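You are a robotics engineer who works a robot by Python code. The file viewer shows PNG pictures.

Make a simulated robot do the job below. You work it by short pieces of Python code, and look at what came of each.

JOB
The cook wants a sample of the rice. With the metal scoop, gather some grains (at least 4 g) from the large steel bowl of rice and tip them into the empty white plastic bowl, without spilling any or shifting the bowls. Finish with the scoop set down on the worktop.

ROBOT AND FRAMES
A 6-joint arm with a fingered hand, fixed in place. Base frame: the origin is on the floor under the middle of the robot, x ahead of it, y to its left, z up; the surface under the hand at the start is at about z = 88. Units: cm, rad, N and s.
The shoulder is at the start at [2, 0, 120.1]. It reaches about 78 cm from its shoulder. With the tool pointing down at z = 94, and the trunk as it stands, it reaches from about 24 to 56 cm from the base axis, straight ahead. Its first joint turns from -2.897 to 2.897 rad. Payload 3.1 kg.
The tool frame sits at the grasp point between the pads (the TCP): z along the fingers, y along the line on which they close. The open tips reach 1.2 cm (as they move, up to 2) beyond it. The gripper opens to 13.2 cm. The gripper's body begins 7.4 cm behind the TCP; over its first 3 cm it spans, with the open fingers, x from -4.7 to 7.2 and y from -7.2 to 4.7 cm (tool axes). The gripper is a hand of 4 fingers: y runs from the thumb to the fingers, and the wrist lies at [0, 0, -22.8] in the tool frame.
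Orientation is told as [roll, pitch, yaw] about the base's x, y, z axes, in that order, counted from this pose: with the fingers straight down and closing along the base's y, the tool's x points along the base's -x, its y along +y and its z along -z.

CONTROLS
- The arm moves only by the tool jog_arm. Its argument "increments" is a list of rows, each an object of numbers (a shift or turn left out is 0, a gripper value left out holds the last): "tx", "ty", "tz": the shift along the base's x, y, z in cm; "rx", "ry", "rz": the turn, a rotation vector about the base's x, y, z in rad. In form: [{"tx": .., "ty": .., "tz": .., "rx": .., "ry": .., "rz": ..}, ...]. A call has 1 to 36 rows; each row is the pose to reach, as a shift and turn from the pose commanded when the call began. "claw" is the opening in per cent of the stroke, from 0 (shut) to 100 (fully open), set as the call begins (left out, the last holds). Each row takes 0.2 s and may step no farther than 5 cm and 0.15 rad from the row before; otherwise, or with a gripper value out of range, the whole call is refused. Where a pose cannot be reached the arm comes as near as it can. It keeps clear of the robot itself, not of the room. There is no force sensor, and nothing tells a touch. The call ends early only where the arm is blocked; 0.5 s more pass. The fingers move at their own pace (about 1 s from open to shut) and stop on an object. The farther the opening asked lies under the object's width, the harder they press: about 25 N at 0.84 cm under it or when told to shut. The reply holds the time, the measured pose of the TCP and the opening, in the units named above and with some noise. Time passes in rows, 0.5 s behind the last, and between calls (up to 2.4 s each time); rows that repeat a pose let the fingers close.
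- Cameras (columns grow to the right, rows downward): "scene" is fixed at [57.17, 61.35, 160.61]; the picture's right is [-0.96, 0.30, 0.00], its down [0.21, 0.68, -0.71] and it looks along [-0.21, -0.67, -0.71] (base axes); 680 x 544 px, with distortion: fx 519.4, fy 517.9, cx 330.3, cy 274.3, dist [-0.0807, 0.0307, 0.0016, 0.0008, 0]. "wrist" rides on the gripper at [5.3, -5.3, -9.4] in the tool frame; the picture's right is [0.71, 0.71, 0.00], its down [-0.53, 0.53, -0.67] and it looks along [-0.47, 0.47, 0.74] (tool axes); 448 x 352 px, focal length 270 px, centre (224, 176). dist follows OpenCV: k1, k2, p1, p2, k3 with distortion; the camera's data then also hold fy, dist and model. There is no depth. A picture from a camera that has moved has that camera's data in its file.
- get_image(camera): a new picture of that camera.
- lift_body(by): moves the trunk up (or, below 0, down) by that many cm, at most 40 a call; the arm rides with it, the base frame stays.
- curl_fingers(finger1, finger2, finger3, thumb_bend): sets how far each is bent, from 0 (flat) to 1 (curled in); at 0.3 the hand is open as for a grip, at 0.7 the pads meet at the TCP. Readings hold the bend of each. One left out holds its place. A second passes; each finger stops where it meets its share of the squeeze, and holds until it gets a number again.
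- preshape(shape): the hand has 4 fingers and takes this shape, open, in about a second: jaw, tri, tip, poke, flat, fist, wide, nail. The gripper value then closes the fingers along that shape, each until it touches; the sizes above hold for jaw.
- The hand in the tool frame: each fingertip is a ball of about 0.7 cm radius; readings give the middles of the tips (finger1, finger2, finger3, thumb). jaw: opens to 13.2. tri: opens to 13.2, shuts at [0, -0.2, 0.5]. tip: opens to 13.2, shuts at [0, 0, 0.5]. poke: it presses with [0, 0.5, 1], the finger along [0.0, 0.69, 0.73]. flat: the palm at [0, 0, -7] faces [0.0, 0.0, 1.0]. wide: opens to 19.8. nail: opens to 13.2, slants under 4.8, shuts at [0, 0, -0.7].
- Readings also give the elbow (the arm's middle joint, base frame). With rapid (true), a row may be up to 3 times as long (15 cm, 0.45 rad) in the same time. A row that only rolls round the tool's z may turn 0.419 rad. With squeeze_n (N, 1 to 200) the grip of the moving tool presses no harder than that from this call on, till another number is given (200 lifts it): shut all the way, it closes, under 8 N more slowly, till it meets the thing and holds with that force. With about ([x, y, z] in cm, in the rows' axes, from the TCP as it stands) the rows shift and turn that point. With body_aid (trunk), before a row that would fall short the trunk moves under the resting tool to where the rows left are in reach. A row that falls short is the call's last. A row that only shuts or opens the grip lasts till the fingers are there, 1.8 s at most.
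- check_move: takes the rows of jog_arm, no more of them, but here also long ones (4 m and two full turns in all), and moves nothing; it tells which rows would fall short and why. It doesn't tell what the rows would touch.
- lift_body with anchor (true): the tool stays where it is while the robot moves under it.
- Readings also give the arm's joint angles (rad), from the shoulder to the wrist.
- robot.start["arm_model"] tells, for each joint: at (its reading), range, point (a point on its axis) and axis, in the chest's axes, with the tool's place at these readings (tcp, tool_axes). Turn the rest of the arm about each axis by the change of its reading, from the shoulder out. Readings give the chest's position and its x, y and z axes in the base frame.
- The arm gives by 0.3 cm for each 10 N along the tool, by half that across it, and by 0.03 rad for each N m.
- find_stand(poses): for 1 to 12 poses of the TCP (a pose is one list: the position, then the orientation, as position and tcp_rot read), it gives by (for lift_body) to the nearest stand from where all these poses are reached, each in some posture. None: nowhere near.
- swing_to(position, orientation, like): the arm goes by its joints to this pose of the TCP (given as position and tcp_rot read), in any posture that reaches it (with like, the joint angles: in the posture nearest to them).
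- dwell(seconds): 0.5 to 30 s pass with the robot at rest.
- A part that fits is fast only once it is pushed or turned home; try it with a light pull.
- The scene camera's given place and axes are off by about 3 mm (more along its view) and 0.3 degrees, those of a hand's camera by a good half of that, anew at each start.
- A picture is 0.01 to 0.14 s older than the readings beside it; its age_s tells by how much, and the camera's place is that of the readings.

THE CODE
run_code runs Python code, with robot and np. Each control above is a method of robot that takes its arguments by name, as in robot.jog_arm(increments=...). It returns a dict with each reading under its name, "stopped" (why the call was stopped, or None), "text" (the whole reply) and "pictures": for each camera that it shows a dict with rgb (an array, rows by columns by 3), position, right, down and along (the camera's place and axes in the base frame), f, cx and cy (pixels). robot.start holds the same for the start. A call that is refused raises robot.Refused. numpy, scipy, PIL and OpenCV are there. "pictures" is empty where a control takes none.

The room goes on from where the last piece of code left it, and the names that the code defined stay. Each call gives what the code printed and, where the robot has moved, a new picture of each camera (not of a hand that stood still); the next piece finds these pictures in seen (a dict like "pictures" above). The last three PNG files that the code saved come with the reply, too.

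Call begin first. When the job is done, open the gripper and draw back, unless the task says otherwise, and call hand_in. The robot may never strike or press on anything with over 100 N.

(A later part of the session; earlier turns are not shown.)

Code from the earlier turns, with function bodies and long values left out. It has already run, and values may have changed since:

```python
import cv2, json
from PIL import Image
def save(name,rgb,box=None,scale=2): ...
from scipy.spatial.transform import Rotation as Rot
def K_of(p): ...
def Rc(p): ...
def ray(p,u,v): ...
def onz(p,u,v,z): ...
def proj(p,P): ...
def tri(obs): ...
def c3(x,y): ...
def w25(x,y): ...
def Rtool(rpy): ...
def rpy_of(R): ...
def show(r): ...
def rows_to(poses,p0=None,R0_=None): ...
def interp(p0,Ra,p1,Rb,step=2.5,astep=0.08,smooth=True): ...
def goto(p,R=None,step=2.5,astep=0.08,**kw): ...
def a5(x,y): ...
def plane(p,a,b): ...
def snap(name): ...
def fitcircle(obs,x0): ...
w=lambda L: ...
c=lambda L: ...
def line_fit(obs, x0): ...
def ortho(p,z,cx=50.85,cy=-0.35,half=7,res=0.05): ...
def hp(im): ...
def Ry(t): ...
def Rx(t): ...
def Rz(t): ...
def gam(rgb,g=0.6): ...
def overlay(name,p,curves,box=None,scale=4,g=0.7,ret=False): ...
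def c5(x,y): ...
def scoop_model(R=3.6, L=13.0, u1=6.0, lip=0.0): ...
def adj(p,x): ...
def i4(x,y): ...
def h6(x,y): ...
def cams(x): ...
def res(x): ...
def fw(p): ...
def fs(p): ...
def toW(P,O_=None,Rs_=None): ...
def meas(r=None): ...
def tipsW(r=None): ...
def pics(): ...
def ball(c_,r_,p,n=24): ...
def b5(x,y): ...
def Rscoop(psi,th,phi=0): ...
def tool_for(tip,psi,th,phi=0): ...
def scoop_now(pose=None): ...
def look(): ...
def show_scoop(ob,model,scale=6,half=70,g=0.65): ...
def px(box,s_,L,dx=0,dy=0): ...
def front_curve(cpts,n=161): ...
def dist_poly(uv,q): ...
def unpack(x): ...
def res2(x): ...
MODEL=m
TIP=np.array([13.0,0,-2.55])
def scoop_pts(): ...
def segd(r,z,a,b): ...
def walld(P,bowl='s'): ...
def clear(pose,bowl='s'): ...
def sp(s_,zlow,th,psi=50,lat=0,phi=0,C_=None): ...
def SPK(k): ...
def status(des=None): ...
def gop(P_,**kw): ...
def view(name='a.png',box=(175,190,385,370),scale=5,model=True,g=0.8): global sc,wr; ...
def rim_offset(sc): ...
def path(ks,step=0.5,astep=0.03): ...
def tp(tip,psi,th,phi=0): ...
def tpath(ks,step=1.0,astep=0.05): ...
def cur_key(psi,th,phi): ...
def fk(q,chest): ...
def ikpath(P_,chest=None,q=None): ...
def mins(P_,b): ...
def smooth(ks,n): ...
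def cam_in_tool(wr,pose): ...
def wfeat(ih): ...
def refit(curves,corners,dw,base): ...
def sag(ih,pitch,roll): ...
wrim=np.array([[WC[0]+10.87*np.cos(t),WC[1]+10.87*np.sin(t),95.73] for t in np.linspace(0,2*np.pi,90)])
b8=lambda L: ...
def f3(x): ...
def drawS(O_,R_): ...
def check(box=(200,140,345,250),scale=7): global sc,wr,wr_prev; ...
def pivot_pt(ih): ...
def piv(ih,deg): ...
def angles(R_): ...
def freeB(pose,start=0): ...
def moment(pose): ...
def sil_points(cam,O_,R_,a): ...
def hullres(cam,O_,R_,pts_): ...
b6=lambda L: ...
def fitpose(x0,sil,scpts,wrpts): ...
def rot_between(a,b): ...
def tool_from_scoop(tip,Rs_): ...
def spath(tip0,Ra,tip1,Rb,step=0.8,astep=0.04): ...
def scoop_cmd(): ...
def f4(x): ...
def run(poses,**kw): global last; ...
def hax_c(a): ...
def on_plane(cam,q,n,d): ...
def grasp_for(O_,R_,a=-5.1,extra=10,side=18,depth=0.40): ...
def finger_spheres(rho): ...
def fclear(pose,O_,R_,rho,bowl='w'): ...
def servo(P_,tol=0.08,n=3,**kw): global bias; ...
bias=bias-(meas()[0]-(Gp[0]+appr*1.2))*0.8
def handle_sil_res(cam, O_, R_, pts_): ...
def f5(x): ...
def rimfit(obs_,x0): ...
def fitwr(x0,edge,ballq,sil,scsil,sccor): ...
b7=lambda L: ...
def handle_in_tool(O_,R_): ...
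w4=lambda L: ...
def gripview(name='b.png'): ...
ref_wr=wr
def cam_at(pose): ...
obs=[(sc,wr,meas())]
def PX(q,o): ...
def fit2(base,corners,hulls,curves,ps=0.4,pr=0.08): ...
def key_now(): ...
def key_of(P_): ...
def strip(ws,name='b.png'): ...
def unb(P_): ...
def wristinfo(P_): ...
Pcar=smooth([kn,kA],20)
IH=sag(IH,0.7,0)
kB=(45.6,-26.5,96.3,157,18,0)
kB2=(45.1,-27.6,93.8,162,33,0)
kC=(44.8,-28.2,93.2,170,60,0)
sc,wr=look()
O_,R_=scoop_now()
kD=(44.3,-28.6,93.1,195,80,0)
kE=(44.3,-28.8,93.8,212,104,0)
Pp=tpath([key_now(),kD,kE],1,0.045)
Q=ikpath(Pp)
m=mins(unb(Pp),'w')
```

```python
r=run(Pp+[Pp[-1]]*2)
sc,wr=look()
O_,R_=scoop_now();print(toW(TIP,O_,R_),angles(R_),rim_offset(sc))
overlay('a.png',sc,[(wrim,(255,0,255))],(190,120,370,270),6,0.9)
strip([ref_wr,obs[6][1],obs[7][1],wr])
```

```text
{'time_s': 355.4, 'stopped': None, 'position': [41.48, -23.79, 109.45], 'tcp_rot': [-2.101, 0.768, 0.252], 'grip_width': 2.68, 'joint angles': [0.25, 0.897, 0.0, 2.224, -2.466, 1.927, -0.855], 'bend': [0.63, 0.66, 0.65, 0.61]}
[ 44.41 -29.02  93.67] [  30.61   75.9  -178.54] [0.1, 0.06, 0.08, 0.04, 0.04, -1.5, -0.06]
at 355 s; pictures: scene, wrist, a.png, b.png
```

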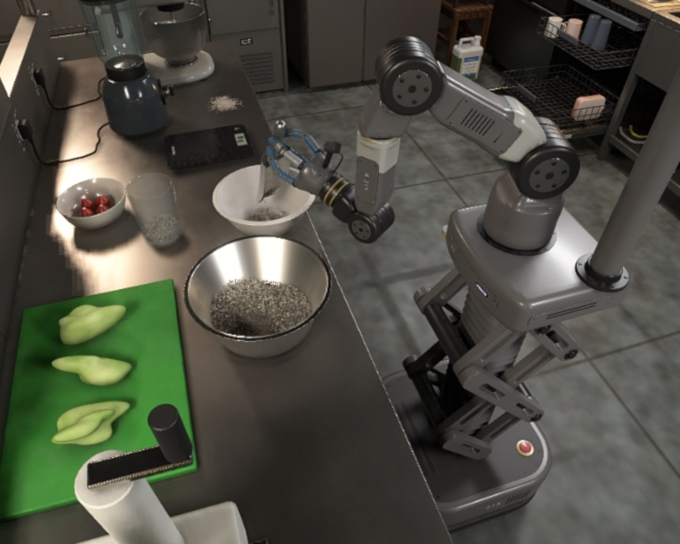

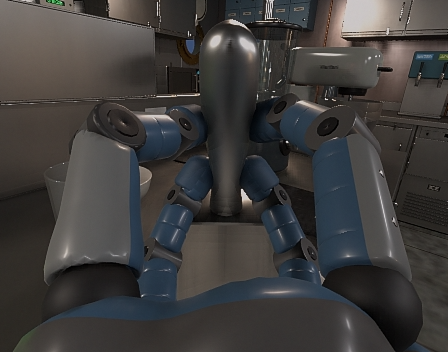

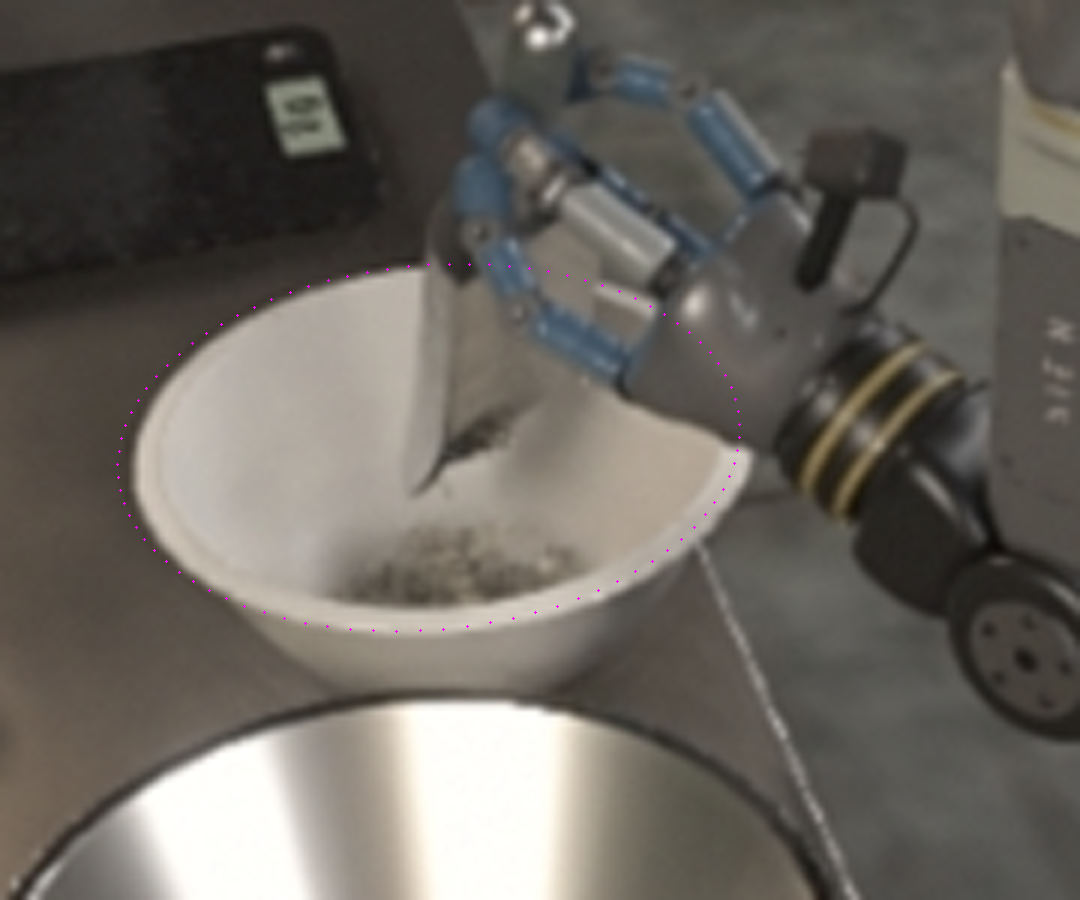

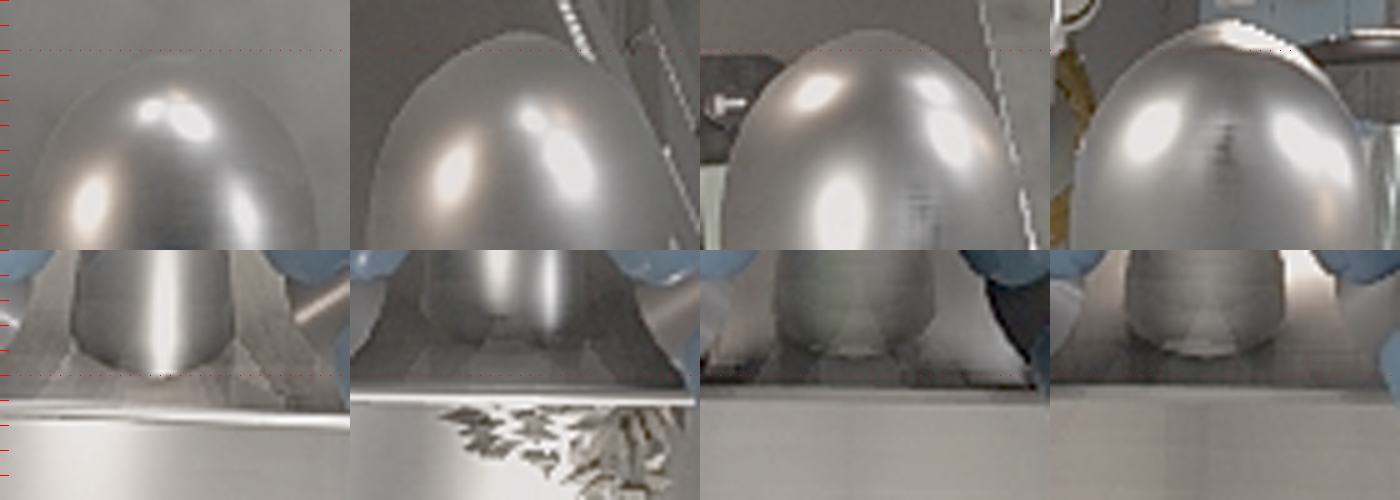

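```python
ims=[robot.get_image(camera='scene')['pictures']['scene']['rgb'].astype(float) for i in range(4)]
im=np.mean(ims,0).astype(np.uint8)
Image.fromarray(cv2.resize(gam(im[165:225,240:300],.9),None,fx=14,fy=14,interpolation=cv2.INTER_CUBIC)).save('a.png')
for kF in [(44.3,-28.8,95,212,112,0),(44.3,-28.8,95,207,112,0),(44.3,-28.8,95.5,212,116,0),(44.3,-30,95,212,112,0)]:
    P_=tpath([kE,kF],1,0.045);Q=ikpath(P_);print(kF,mins(unb(P_),'w'),wristinfo(P_),np.round(Q[-1],2))
```

```text
(44.3, -28.8, 95, 212, 112, 0) {'front': 5.23, 'back': 5.43, 'hand': 6.19} (array([28.3, -5.9, 98.7]), np.float64(98.7), np.float64(10.2)) [ 0.21  1.    2.18 -2.4   2.11 -0.82  0.  ]
(44.3, -28.8, 95, 207, 112, 0) {'front': 5.23, 'back': 5.44, 'hand': 6.18} (array([30.3, -4.6, 98.7]), np.float64(98.7), np.float64(8.3)) [ 0.15  1.01  2.11 -2.28  2.07 -0.87  0.  ]
(44.3, -28.8, 95.5, 212, 116, 0) {'front': 5.22, 'back': 5.39, 'hand': 5.99} (array([28.2, -5.7, 97.2]), np.float64(97.2), np.float64(9.9)) [ 0.2   1.06  2.15 -2.39  2.2  -0.8   0.  ]
(44.3, -30, 95, 212, 112, 0) {'front': 5.23, 'back': 5.48, 'hand': 5.71} (array([28.3, -7.1, 98.7]), np.float64(98.7), np.float64(10.7)) [ 0.25  1.    2.17 -2.45  2.1  -0.83  0.  ]
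at 355 s; pictures: a.png
```

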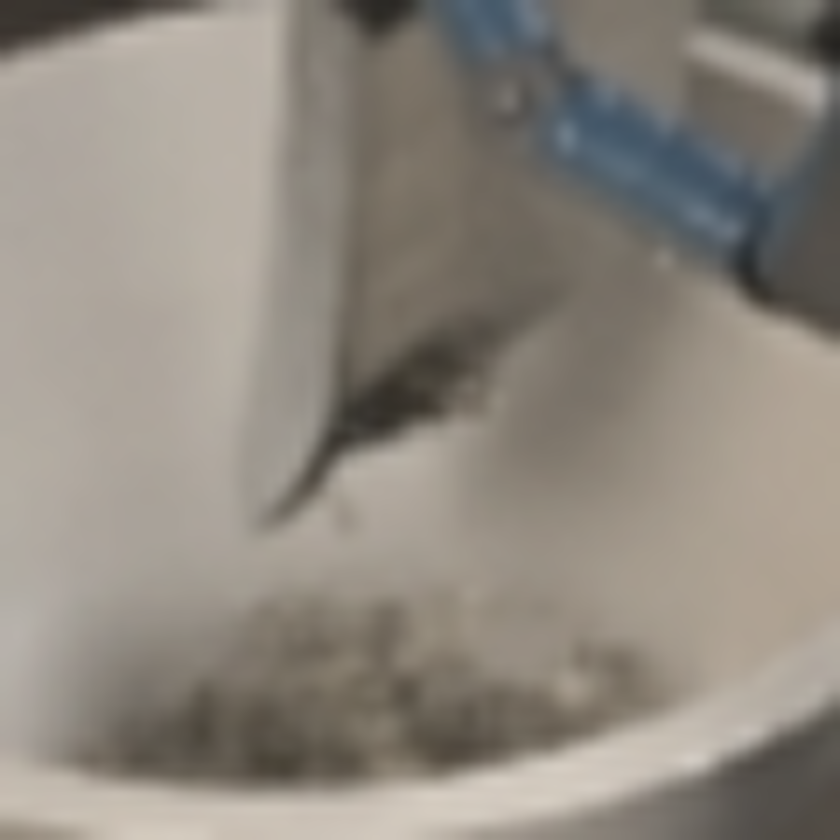

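```python
r=robot.dwell(seconds=1.0);last=r
def lipview(name='a.png',box=(240,165,300,225),scale=14,n=3,g=.9):
    ims=[robot.get_image(camera='scene')['pictures']['scene']['rgb'].astype(float) for i in range(n)]
    im=np.mean(ims,0).astype(np.uint8)
    Image.fromarray(cv2.resize(gam(im[box[1]:box[3],box[0]:box[2]],g),None,fx=scale,fy=scale,interpolation=cv2.INTER_CUBIC)).save(name)
lipview()
ch=np.array(last['chest position'])
for dz in (0,-5,-10,-15):
  for kF in [(44.3,-28.8,95,212,112,0),(44.3,-28.8,95.5,212,118,0)]:
    P_=tpath([kE,kF],1,0.045);Q=ikpath(P_,chest=ch+[0,0,dz]);print(dz,kF,np.round(Q[-1],2))
```

```text
0 (44.3, -28.8, 95, 212, 112, 0) [ 0.21  1.    2.18 -2.4   2.11 -0.82  0.  ]
0 (44.3, -28.8, 95.5, 212, 118, 0) [ 0.2   1.09  2.13 -2.38  2.25 -0.79  0.  ]
-5 (44.3, -28.8, 95, 212, 112, 0) [ 0.21  0.8   2.27 -2.44  2.03 -0.9   0.  ]
-5 (44.3, -28.8, 95.5, 212, 118, 0) [ 0.2   0.9   2.24 -2.42  2.18 -0.86  0.  ]
-10 (44.3, -28.8, 95, 212, 112, 0) [ 0.21  0.61  2.33 -2.48  1.92 -0.99  0.  ]
-10 (44.3, -28.8, 95.5, 212, 118, 0) [ 0.2   0.7   2.31 -2.47  2.09 -0.96  0.  ]
-15 (44.3, -28.8, 95, 212, 112, 0) [ 0.21  0.42  2.35 -2.51  1.79 -1.1   0.  ]
-15 (44.3, -28.8, 95.5, 212, 118, 0) [ 0.2   0.5   2.35 -2.52  1.96 -1.06  0.  ]
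at 356 s; pictures: scene, wrist, a.png
```

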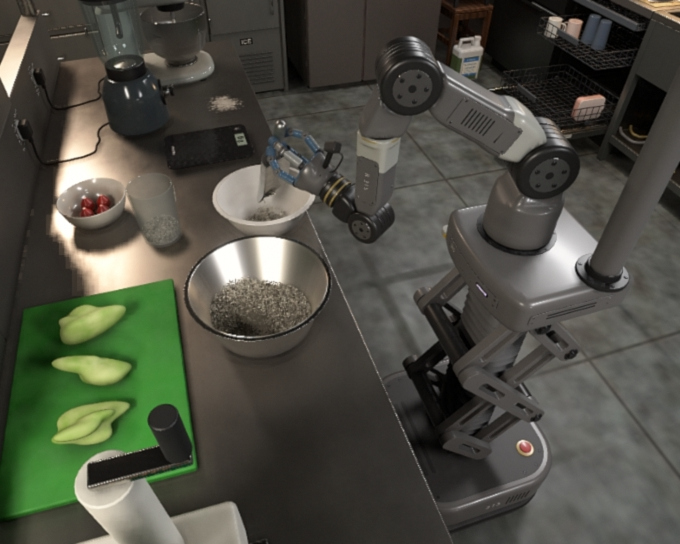

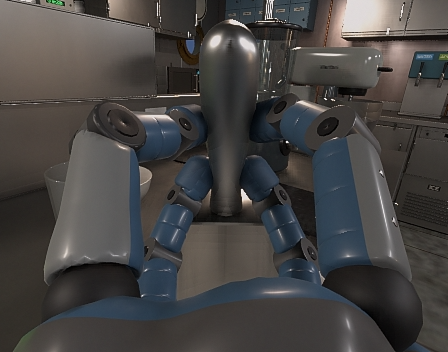

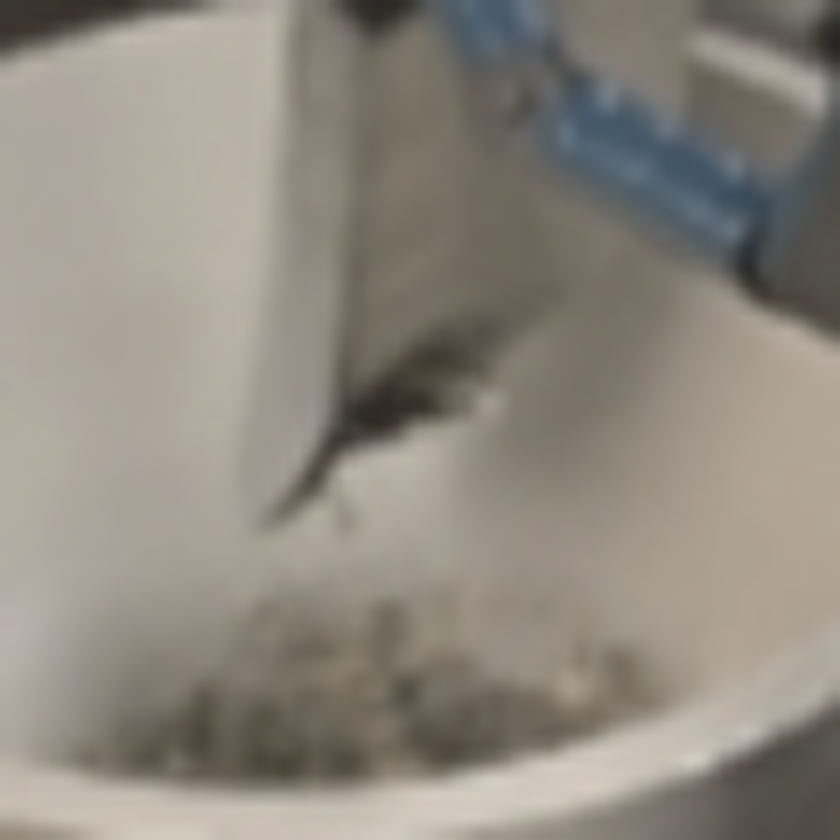

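```python
def tpg(tip,psi,th,gam_):
    Rs_=Rscoop(psi,th,0)@Rz(np.radians(gam_)); O_=np.array(tip,float)-Rs_@TIP
    Rt=Rs_@IH['R'].T; return (O_-Rt@IH['p']+bias,Rt)
def gpath(ks,astep=0.06):
    out=[]
    for a,b in zip(ks[:-1],ks[1:]):
        a=np.array(a,float);b=np.array(b,float)
        n=int(max(1,np.ceil(np.linalg.norm((b-a)[:3])/1),np.ceil(np.radians(np.linalg.norm((b-a)[3:]))/astep)))
        for t in np.arange(1,n+1)/n:
            k=a+(b-a)*t;out.append(tpg(k[:3],*k[3:]))
    return out
for g_ in (-30,-15,0,15,30):
  for psi,th in ((212,108),(205,110),(220,108)):
    kF=(44.5,-29.5,94.3,psi,th,g_);P_=gpath([kE,kF]);Q=ikpath(P_);print(kF,mins(unb(P_),'w'),wristinfo(P_),np.round(Q[-1],2))
```

```text
(44.5, -29.5, 94.3, 212, 108, -30) {'front': 3.55, 'back': 2.89, 'hand': 4.9} (array([ 23.4, -11.1,  97.5]), np.float64(97.5), np.float64(11.6)) [ 0.46  1.05  2.26 -2.54  2.17 -0.18  0.  ]
(44.5, -29.5, 94.3, 205, 110, -30) {'front': 3.62, 'back': 2.9, 'hand': 4.59} (array([25.7, -8.6, 96.5]), np.float64(96.5), np.float64(11.2)) [ 0.33  1.08  2.2  -2.28  2.16 -0.17  0.  ]
(44.5, -29.5, 94.3, 220, 108, -30) {'front': 3.43, 'back': 2.78, 'hand': 4.98} (array([ 21. , -14.2,  97.5]), np.float64(97.5), np.float64(11.8)) [ 0.62  1.05  2.28 -2.86  2.21 -0.23  0.  ]
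(44.5, -29.5, 94.3, 212, 108, -15) {'front': 4.4, 'back': 4.28, 'hand': 5.61} (array([25.8, -9. , 99.1]), np.float64(99.1), np.float64(11.5)) [ 0.34  0.98  2.25 -2.49  2.1  -0.51  0.  ]
(44.5, -29.5, 94.3, 205, 110, -15) {'front': 4.45, 'back': 4.28, 'hand': 5.25} (array([28.4, -6.7, 98.1]), np.float64(98.1), np.float64(10.9)) [ 0.24  1.02  2.16 -2.27  2.09 -0.53  0.  ]
(44.5, -29.5, 94.3, 220, 108, -15) {'front': 4.28, 'back': 4.16, 'hand': 5.67} (array([ 23.1, -11.8,  99.1]), np.float64(99.1), np.float64(11.9)) [ 0.49  0.98  2.3  -2.77  2.15 -0.51  0.  ]
(44.5, -29.5, 94.3, 212, 108, 0) {'front': 5.3, 'back': 5.55, 'hand': 5.91} (array([28.6, -6.9, 99.9]), np.float64(99.9), np.float64(10.6)) [ 0.24  0.95  2.18 -2.45  2.01 -0.84  0.  ]
(44.5, -29.5, 94.3, 205, 110, 0) {'front': 5.27, 'back': 5.48, 'hand': 5.54} (array([31.4, -4.9, 98.9]), np.float64(98.9), np.float64(7.6)) [ 0.15  1.01  2.07 -2.27  2.   -0.9   0.  ]
(44.5, -29.5, 94.3, 220, 108, 0) {'front': 5.25, 'back': 5.49, 'hand': 5.95} (array([25.6, -9.3, 99.9]), np.float64(99.9), np.float64(11.8)) [ 0.36  0.95  2.27 -2.69  2.08 -0.81  0.  ]
(44.5, -29.5, 94.3, 212, 108, 15) {'front': 5.3, 'back': 5.1, 'hand': 5.63} (array([31.7, -5. , 99.8]), np.float64(99.8), np.float64(7.1)) [ 0.15  0.98  2.07 -2.42  1.92 -1.18  0.  ]
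(44.5, -29.5, 94.3, 205, 110, 15) {'front': 5.17, 'back': 4.93, 'hand': 5.28} (array([34.8, -3.4, 98.8]), np.float64(98.8), np.float64(4.2)) [ 0.09  1.04  1.93 -2.27  1.92 -1.26  0.  ]
(44.5, -29.5, 94.3, 220, 108, 15) {'front': 5.36, 'back': 5.14, 'hand': 5.66} (array([28.5, -7. , 99.8]), np.float64(99.8), np.float64(9.9)) [ 0.24  0.96  2.19 -2.63  1.99 -1.11  0.  ]
(44.5, -29.5, 94.3, 212, 108, 30) {'front': 4.49, 'back': 3.69, 'hand': 4.79} (array([34.9, -3.4, 98.8]), np.float64(98.8), np.float64(3.6)) [ 0.09  1.04  1.93 -2.4   1.83 -1.51  0.  ]
(44.5, -29.5, 94.3, 205, 110, 30) {'front': 4.37, 'back': 3.51, 'hand': 4.51} (array([38.1, -2.3, 97.9]), np.float64(97.9), np.float64(0.6)) [ 0.05  1.11  1.76 -2.27  1.82 -1.61  0.  ]
(44.5, -29.5, 94.3, 220, 108, 30) {'front': 4.56, 'back': 3.74, 'hand': 4.79} (array([31.3, -5. , 98.8]), np.float64(98.8), np.float64(6.1)) [ 0.16  1.01  2.07 -2.58  1.9  -1.42  0.  ]
at 356 s; pictures: none, as the robot has not moved
```

```python
kL=(44.3,-29.3,94.2,225,105,25);kR=(44.8,-29.3,94.4,203,101,-22);kM=(44.4,-29.3,94.0,212,105.5,0)
P1=gpath([kE,kL],0.06);P2=gpath([kL,kM,kR],0.07);P3=gpath([kR,kM],0.07)
P_=P1+[P1[-1]]+P2+[P2[-1]]+P3
Q=ikpath(P_);m=mins(unb(P_),'w');print(len(P_),m,wristinfo(P_),np.round(Q.min(0),2),np.round(Q.max(0),2))
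assert min(m.values())>2.5 and Q[:,4].max()<1.985 and wristinfo(P_)[2]>9 and Q[:,3].min()>-2.8 and Q[:,6].max()<0.05
r=run(P_)
sc,wr=look();lipview();print(rim_offset(sc))
strip([ref_wr,obs[7][1],obs[8][1],wr])
```

```text
33 {'front': 4.64, 'back': 4.29, 'hand': 5.68} (array([ 28.7,  -6.9, 100.8]), np.float64(100.6), np.float64(9.4)) [ 0.23  0.88  2.2  -2.73  1.88 -1.29  0.  ] [ 0.26  0.93  2.22 -2.27  1.95 -0.47  0.  ]
{'time_s': 363.4, 'stopped': None, 'position': [41.26, -23.86, 109.73], 'tcp_rot': [-2.136, 0.75, 0.228], 'grip_width': 2.67, 'joint angles': [0.264, 0.909, 0.0, 2.213, -2.477, 1.958, -0.848], 'bend': [0.63, 0.66, 0.65, 0.61]}
[0.1, 0.08, 0.08, 0.04, 0.04, -1.5, -0.06]
at 364 s; pictures: scene, wrist, a.png, b.png
```

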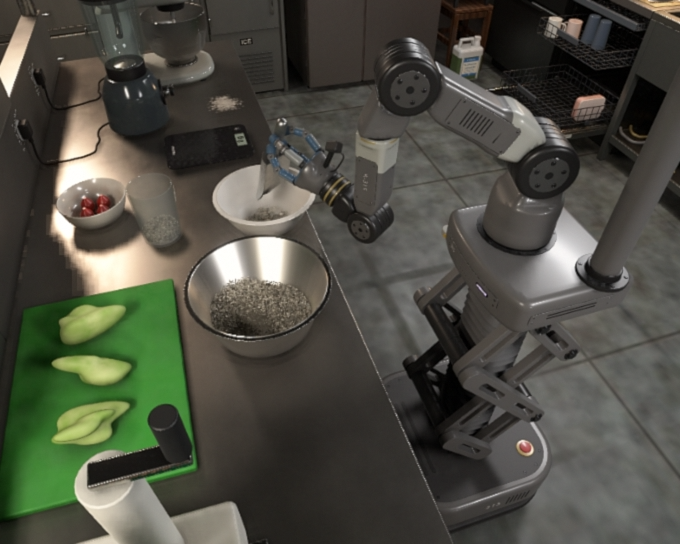

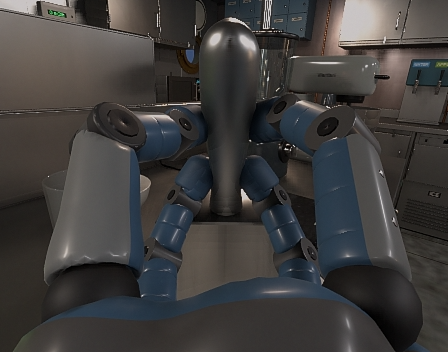

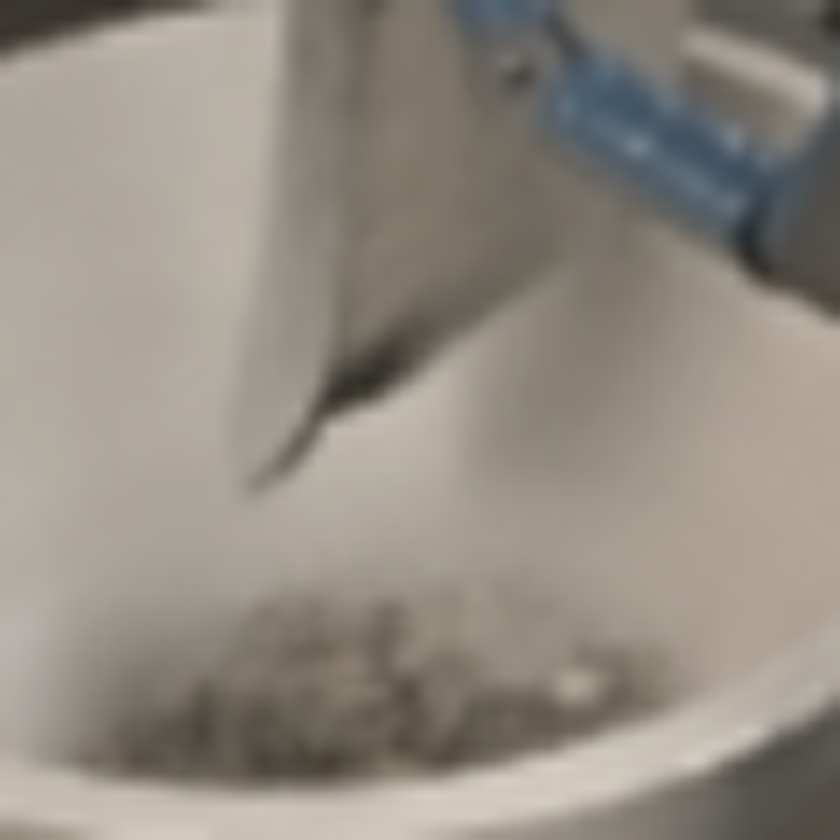

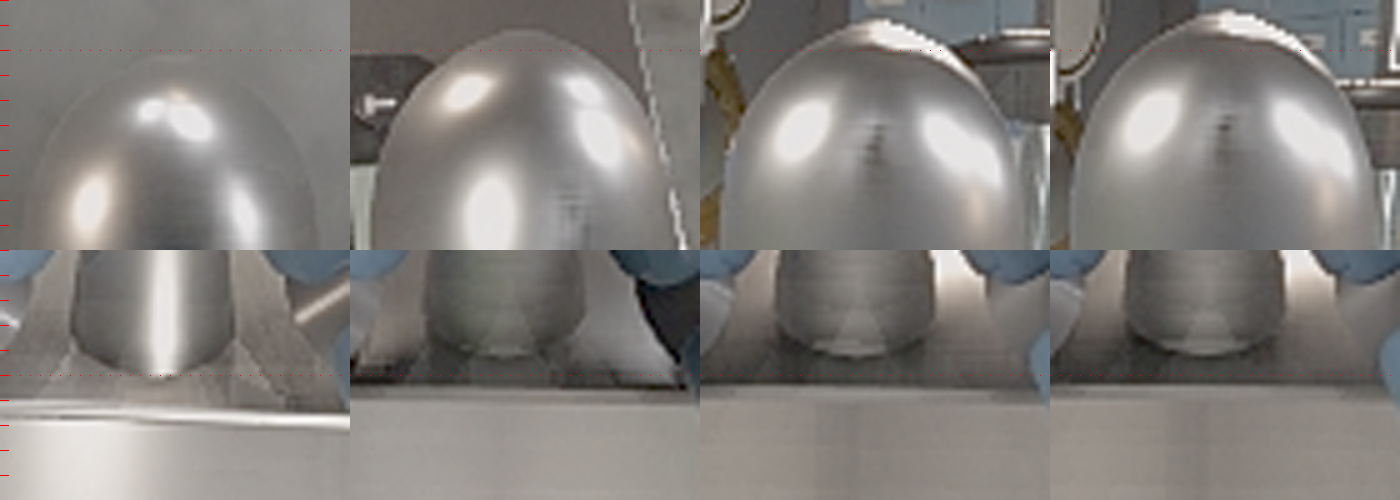

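```python
kC=(44.8,-28.0,97,165,45,0)
P_=tpath([kM,(44.3,-28.6,94,195,80,0),(44.6,-28.3,95,175,60,0),kC],1.2,0.08)
Q=ikpath(P_);m=mins(unb(P_),'w');print(len(P_),m,wristinfo(P_),np.round(Q.min(0),2),np.round(Q.max(0),2))
assert min(m.values())>2.5 and Q[:,4].max()<1.985 and wristinfo(P_)[2]>9 and Q[:,2].min()>0.45
r=run(P_)
sc,wr=look()
Image.fromarray(show_scoop(obs[-1],MODEL[:4],scale=7,half=70,g=0.9)).save('a.png')
strip([ref_wr,obs[7][1],obs[9][1],wr])
ks=[kC,(46,-24,105,140,12,0),(50,-4,105.5,95,2,0),(51,11,104.5,40,0,0),(49.5,16.5,102,0,0,0),(49.5,16.0,88.8,0,0,0)]
P_=tpath(ks,2,0.1);Q=ikpath(P_);print(len(P_),mins(unb(P_),'w'),mins(unb(P_),'s'));print(np.round(Q[::3],2),np.round(Q[-1],2))
```

```text
18 {'front': 5.42, 'back': 5.88, 'hand': 6.83} (array([ 45.4, -20.3, 124.1]), np.float64(102.5), np.float64(10.5)) [ 0.19  0.67  1.17 -2.4   1.11 -2.16  0.  ] [ 0.43  0.86  2.18 -1.    1.84 -0.9   0.  ]
{'time_s': 367.8, 'stopped': None, 'position': [42.42, -38.19, 110.31], 'tcp_rot': [-0.762, 0.575, 0.348], 'grip_width': 2.58, 'joint angles': [0.44, 0.764, 0.0, 1.192, -1.009, 1.129, -2.159], 'bend': [0.63, 0.66, 0.65, 0.62]}
(189, 73, 329, 213)
43 {'front': 7.68, 'back': 8.01, 'hand': 11.74} {'front': 4.49, 'back': 5.97, 'hand': 8.89}
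[[ 0.46  0.79  1.09 -0.9   1.19 -2.23  0.  ]
 [ 0.54  0.8   0.94 -0.64  1.33 -2.33  0.  ]
 [ 0.63  0.75  0.95 -0.42  1.39 -2.31  0.  ]
 [ 0.59  0.58  1.23 -0.32  1.34 -2.07  0.  ]
 [ 0.47  0.42  1.51 -0.27  1.31 -1.72  0.  ]
 [ 0.31  0.3   1.7  -0.19  1.28 -1.36  0.  ]
 [ 0.09  0.24  1.8  -0.11  1.25 -0.95  0.  ]
 [-0.14  0.28  1.77 -0.02  1.27 -0.47  0.  ]
 [-0.33  0.4   1.59  0.06  1.29 -0.01  0.  ]
 [-0.47  0.62  1.27  0.1   1.37  0.41  0.  ]
 [-0.53  0.89  0.82  0.13  1.51  0.78  0.  ]
 [-0.55  1.21  0.25  0.15  1.66  1.13  1.32]
 [-0.55  1.26  0.25  0.15  1.53  1.32  2.75]
 [-0.55  1.36  0.25  0.15  1.45  1.31  2.15]
 [-0.55  1.46  0.25  0.15  1.36  1.29  1.93]] [-0.55  1.46  0.25  0.15  1.36  1.29  1.93]
at 368 s; pictures: scene, wrist, a.png, b.png
```

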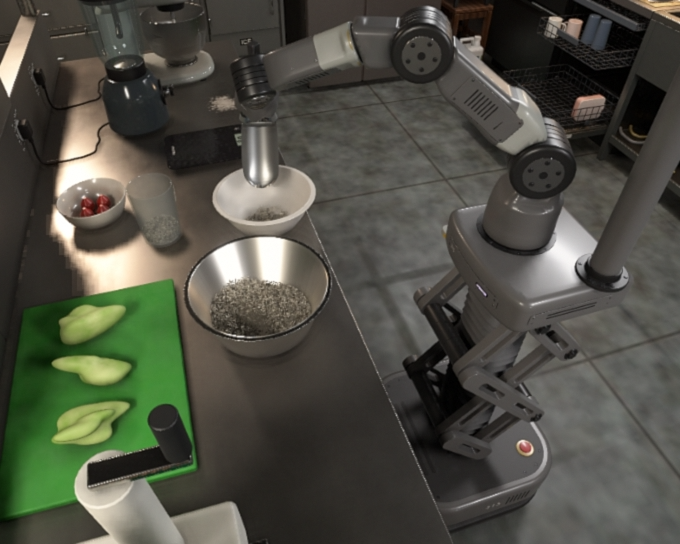

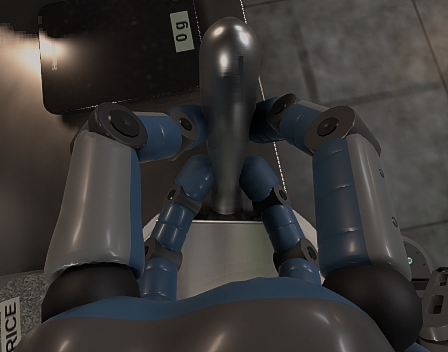

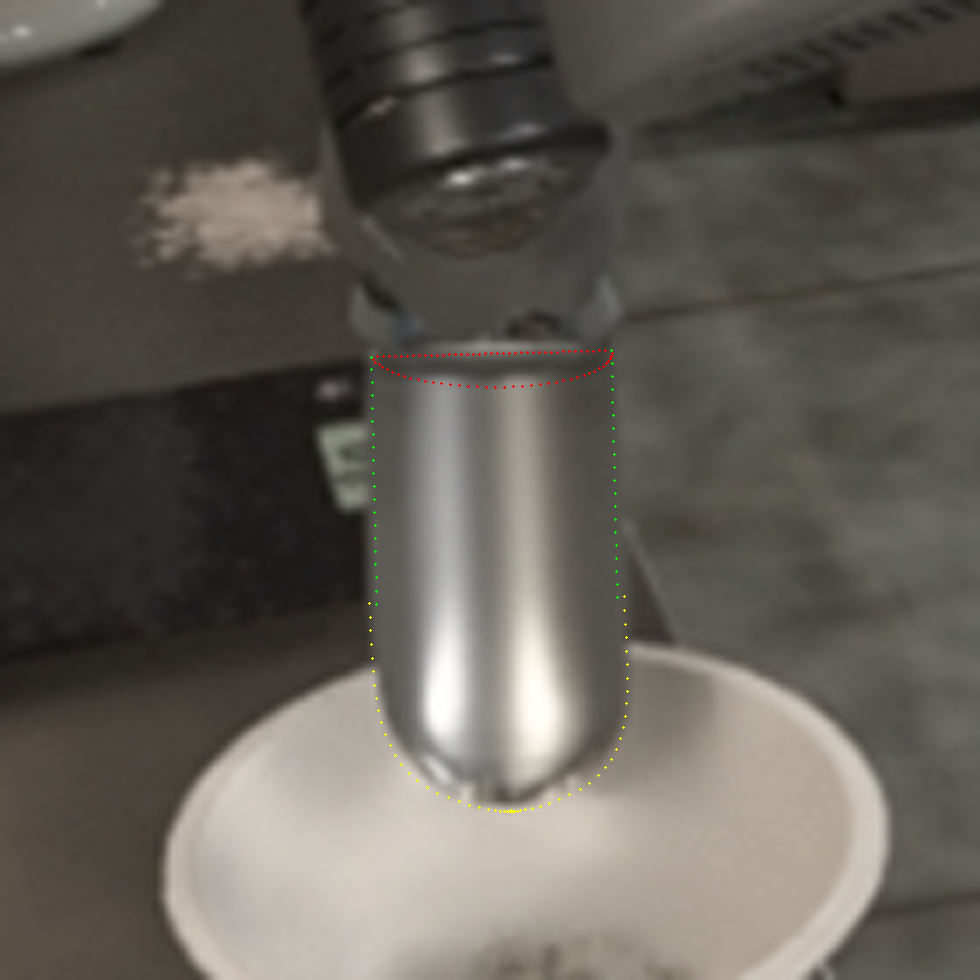

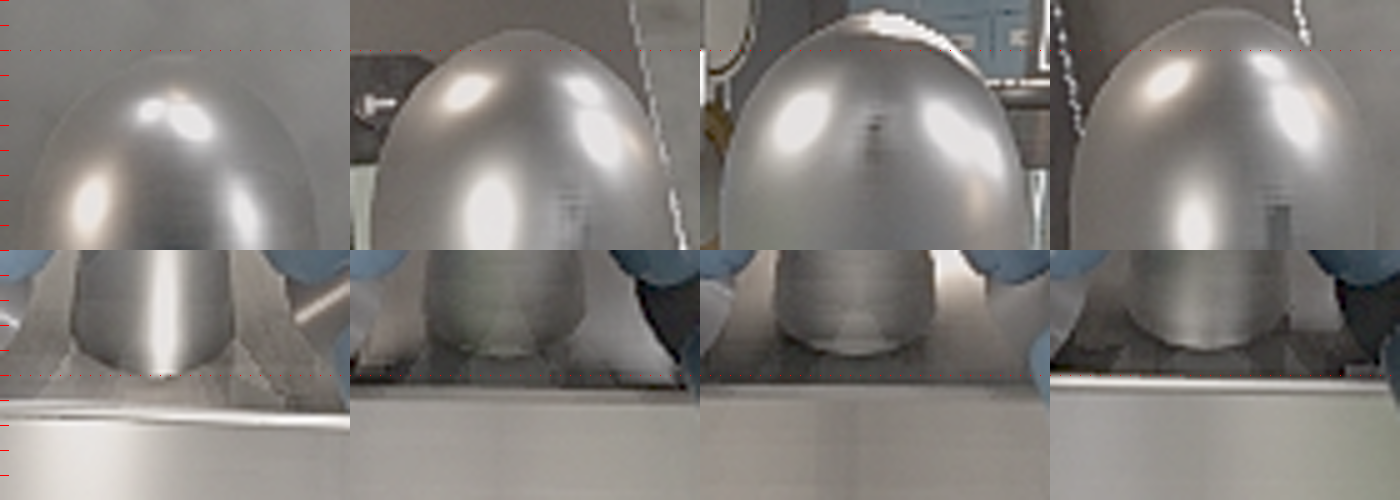

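```python
IH=sag(IH,0.5,0)
kS=(49.5,16.0,91.3,24,0,0)
ks=[key_now(),(46,-24,105,140,14,0),(50,-4,105.5,95,4,0),(50.5,11,104.5,45,0,0),(49.5,16.5,102,26,0,0),kS]
P_=smooth(ks[:5],36)+tpath(ks[4:],1.3,0.1);Q=ikpath(P_);mw,ms=mins(unb(P_),'w'),mins(unb(P_),'s')
print(len(P_),mw,ms,np.round(Q.min(0),2),np.round(Q.max(0),2),np.round(Q[-1],2))
st=[np.linalg.norm(b[0]-a[0]) for a,b in zip(P_[:-1],P_[1:])];an=[Rot.from_matrix(b[1]@a[1].T).magnitude() for a,b in zip(P_[:-1],P_[1:])];print(max(st),max(an))
assert min(mw.values())>2.5 and min(ms.values())>2.5 and Q[:,2].min()>0.5 and Q[:,6].max()<0.05 and max(st)<4.5 and max(an)<0.145
r=run(P_)
sc,wr=look()
Image.fromarray(show_scoop(obs[-1],MODEL[:4],scale=6,half=85,g=0.7)).save('a.png')
strip([ref_wr,obs[9][1],obs[10][1],wr])
```

```text
45 {'front': 7.2, 'back': 7.34, 'hand': 12.07} {'front': 4.26, 'back': 6.01, 'hand': 9.29} [-0.61  0.26  0.6  -0.99  1.15 -2.32  0.  ] [0.64 1.13 1.77 0.14 1.56 0.91 0.  ] [-0.6   1.13  0.81  0.14  1.25  0.89  0.  ]
4.090680860417795 0.1211007897432665
{'time_s': 378.2, 'stopped': None, 'position': [42.31, 31.11, 93.2], 'tcp_rot': [-0.136, 0.035, -1.908], 'grip_width': 2.63, 'joint angles': [-0.597, 1.079, 0.0, 0.906, 0.141, 1.213, 0.878], 'bend': [0.63, 0.66, 0.65, 0.62]}
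(246, 329, 416, 499)
at 378 s; pictures: scene, wrist, a.png, b.png
```

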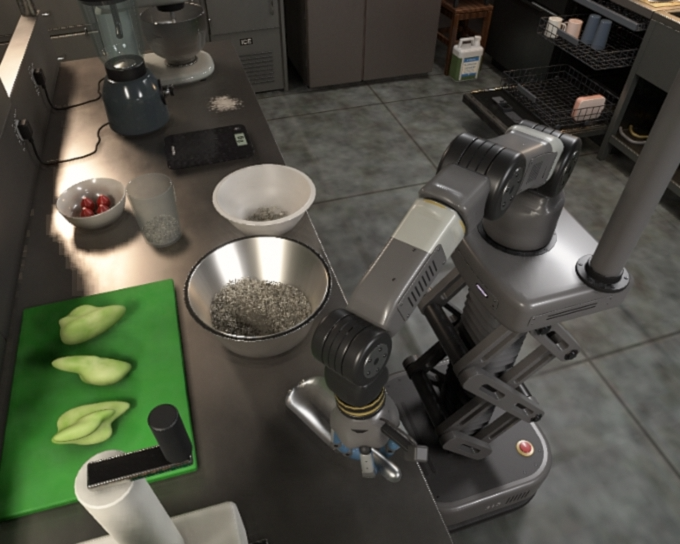

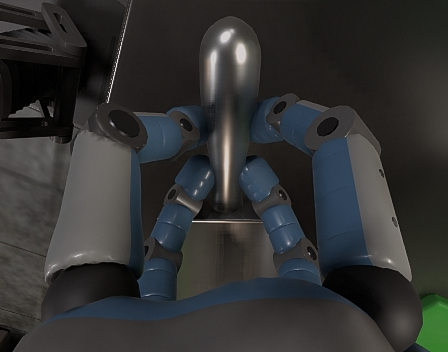

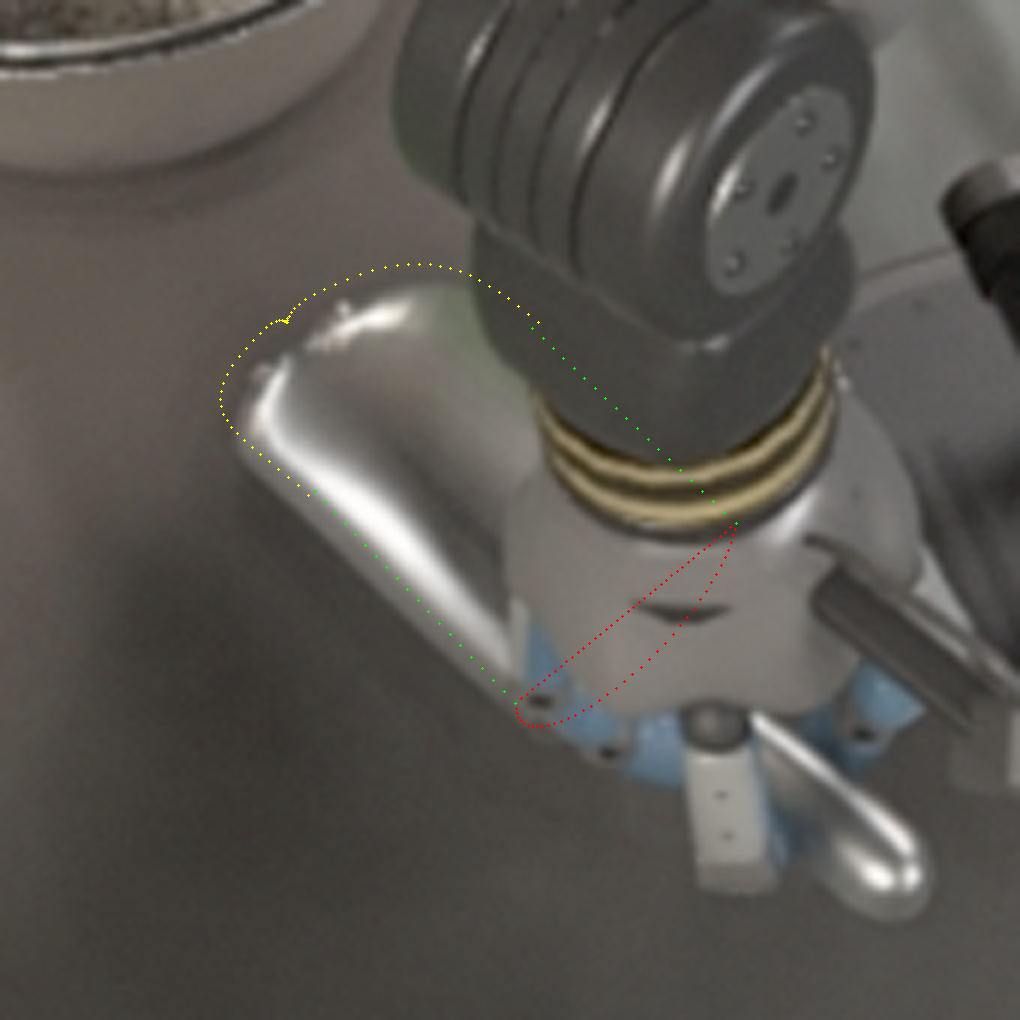

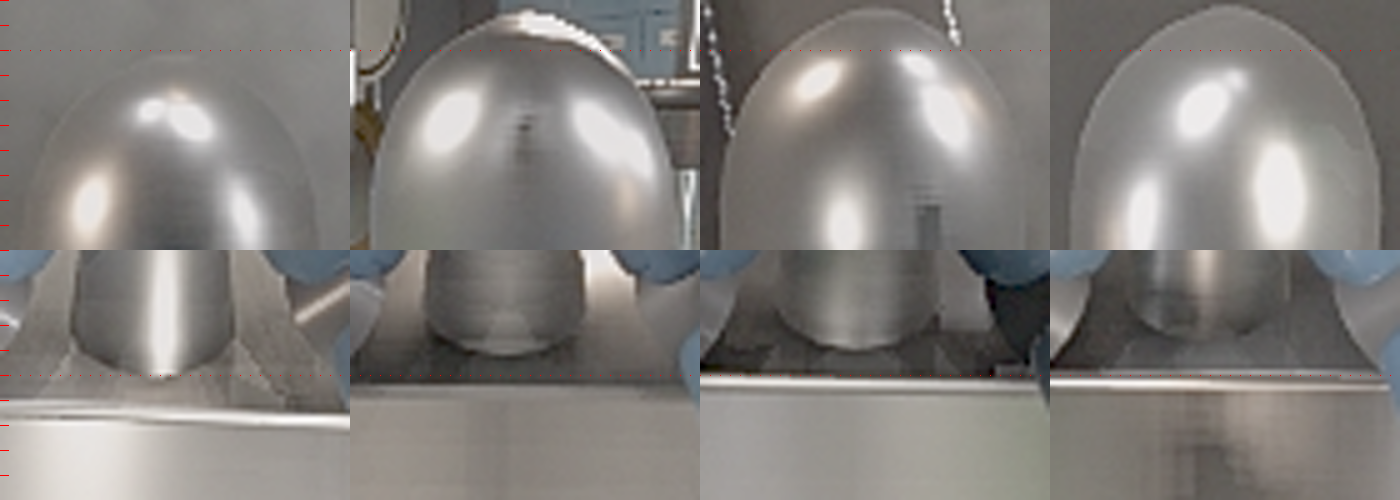

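```python
def PX6(q,o,s=6): return (np.array(q,float)+.5)/s-.5+np.array(o)
o11=(246,329);o10=(189,73)
print(len(obs))
IHs=fit2(IH,[],[(len(obs)-1,[PX6(q,o11) for q in [(238,440),(250,385),(345,302),(425,282),(300,512),(480,682)]]),(len(obs)-2,[PX6(q,o10,7) for q in [(505,808),(372,650),(630,680),(366,400),(618,400)]])],[],ps=0.3,pr=0.04)
IHo=IH;IH=IHs
O_,R_=scoop_now();print(toW(TIP,O_,R_),angles(R_),O_,clear(meas()))
Image.fromarray(show_scoop(obs[-1],MODEL[:4]+[np.array([[a,0,-0.7] for a in np.linspace(-8.9,0,20)])],scale=6,half=85,g=0.7)).save('a.png')
for rho in (2.5,3,3.5,4): print(rho,fclear(meas(),O_,R_,rho,'s'))
```

```text
12
before [ 0.4 -3.9 -3.  -3.   1.1 -0.2 -0.3  0.3  0.6  0.4  0.2  0.   0.   0.   0.   0.   0. ]
[-0.11 -0.07 -0.1 ] [-0.61  2.68  0.34] [-0.1 -0.9  0.4 -0.2  0.2 -0.3  0.4  0.5  0.5  0.2  0.4 -0.4 -0.2 -0.3 -0.3  1.2  0.1]
[49.26 16.12 90.52] [24.63  2.7   0.72] [43.93 27.83 93.68] {'low': np.float64(89.7), 'front': np.float64(6.85), 'back': np.float64(10.16), 'hand': np.float64(15.35)}
(247, 331, 417, 501)
2.5 {'bowl': 14.94, 'backwall': 0.1, 'handle': 0.0, 'low': 91.59}
3 {'bowl': 14.78, 'backwall': -0.22, 'handle': 0.2, 'low': 91.52}
3.5 {'bowl': 14.62, 'backwall': -0.51, 'handle': 0.51, 'low': 91.45}
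4 {'bowl': 14.46, 'backwall': -0.65, 'handle': 0.91, 'low': 91.38}
at 378 s; pictures: a.png
```

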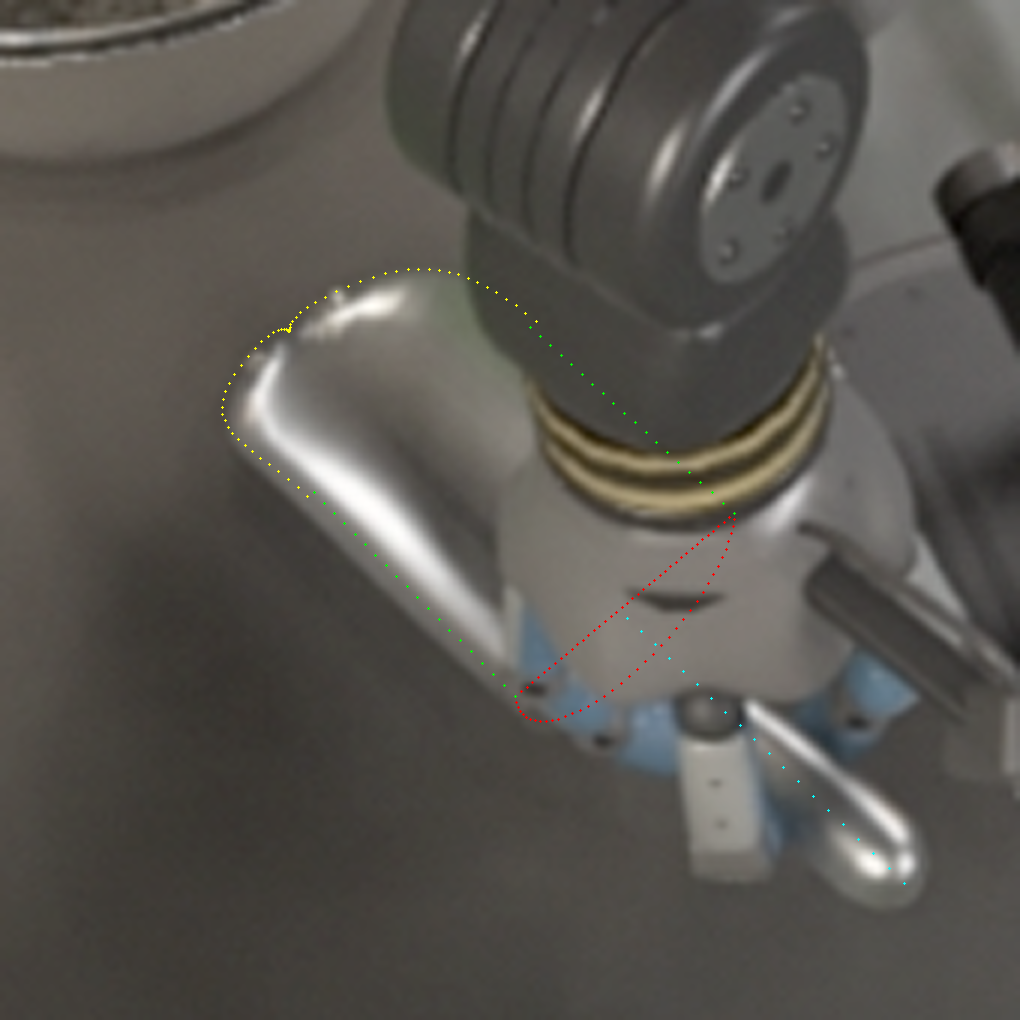

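```python
kn=key_now();print(np.round(kn,1))
k1=(49.4,16.1,90.0,24.5,0,0);k2=(49.4,16.1,88.72,24.5,0,0)
P_=tpath([kn,k1],0.5,0.02)+tpath([k1,k2],0.22,0.02)
print(len(P_),np.round(P_[-1][0],2))
r=run(P_)
sc,wr=look();O_,R_=scoop_now();print(toW(TIP,O_,R_),angles(R_),O_,clear(meas()))
Image.fromarray(show_scoop(obs[-1],MODEL[:4],scale=6,half=85,g=0.7)).save('a.png')
strip([ref_wr,obs[10][1],obs[11][1],wr])
```

```text
[49.4 16.2 90.6 24.3  2.7  0.6]
9 [42.69 31.49 90.67]
{'time_s': 380.5, 'stopped': None, 'position': [42.41, 31.18, 90.66], 'tcp_rot': [-0.099, 0.01, -1.905], 'grip_width': 2.64, 'joint angles': [-0.616, 1.117, 0.0, 0.923, 0.096, 1.147, 0.911], 'bend': [0.63, 0.66, 0.65, 0.62]}
[49.46 16.13 88.7 ] [24.77  0.19  0.19] [44.02 27.93 91.3 ] {'low': np.float64(87.79), 'front': np.float64(7.37), 'back': np.float64(11.28), 'hand': np.float64(15.4)}
(246, 339, 416, 509)
at 381 s; pictures: scene, wrist, a.png, b.png
```

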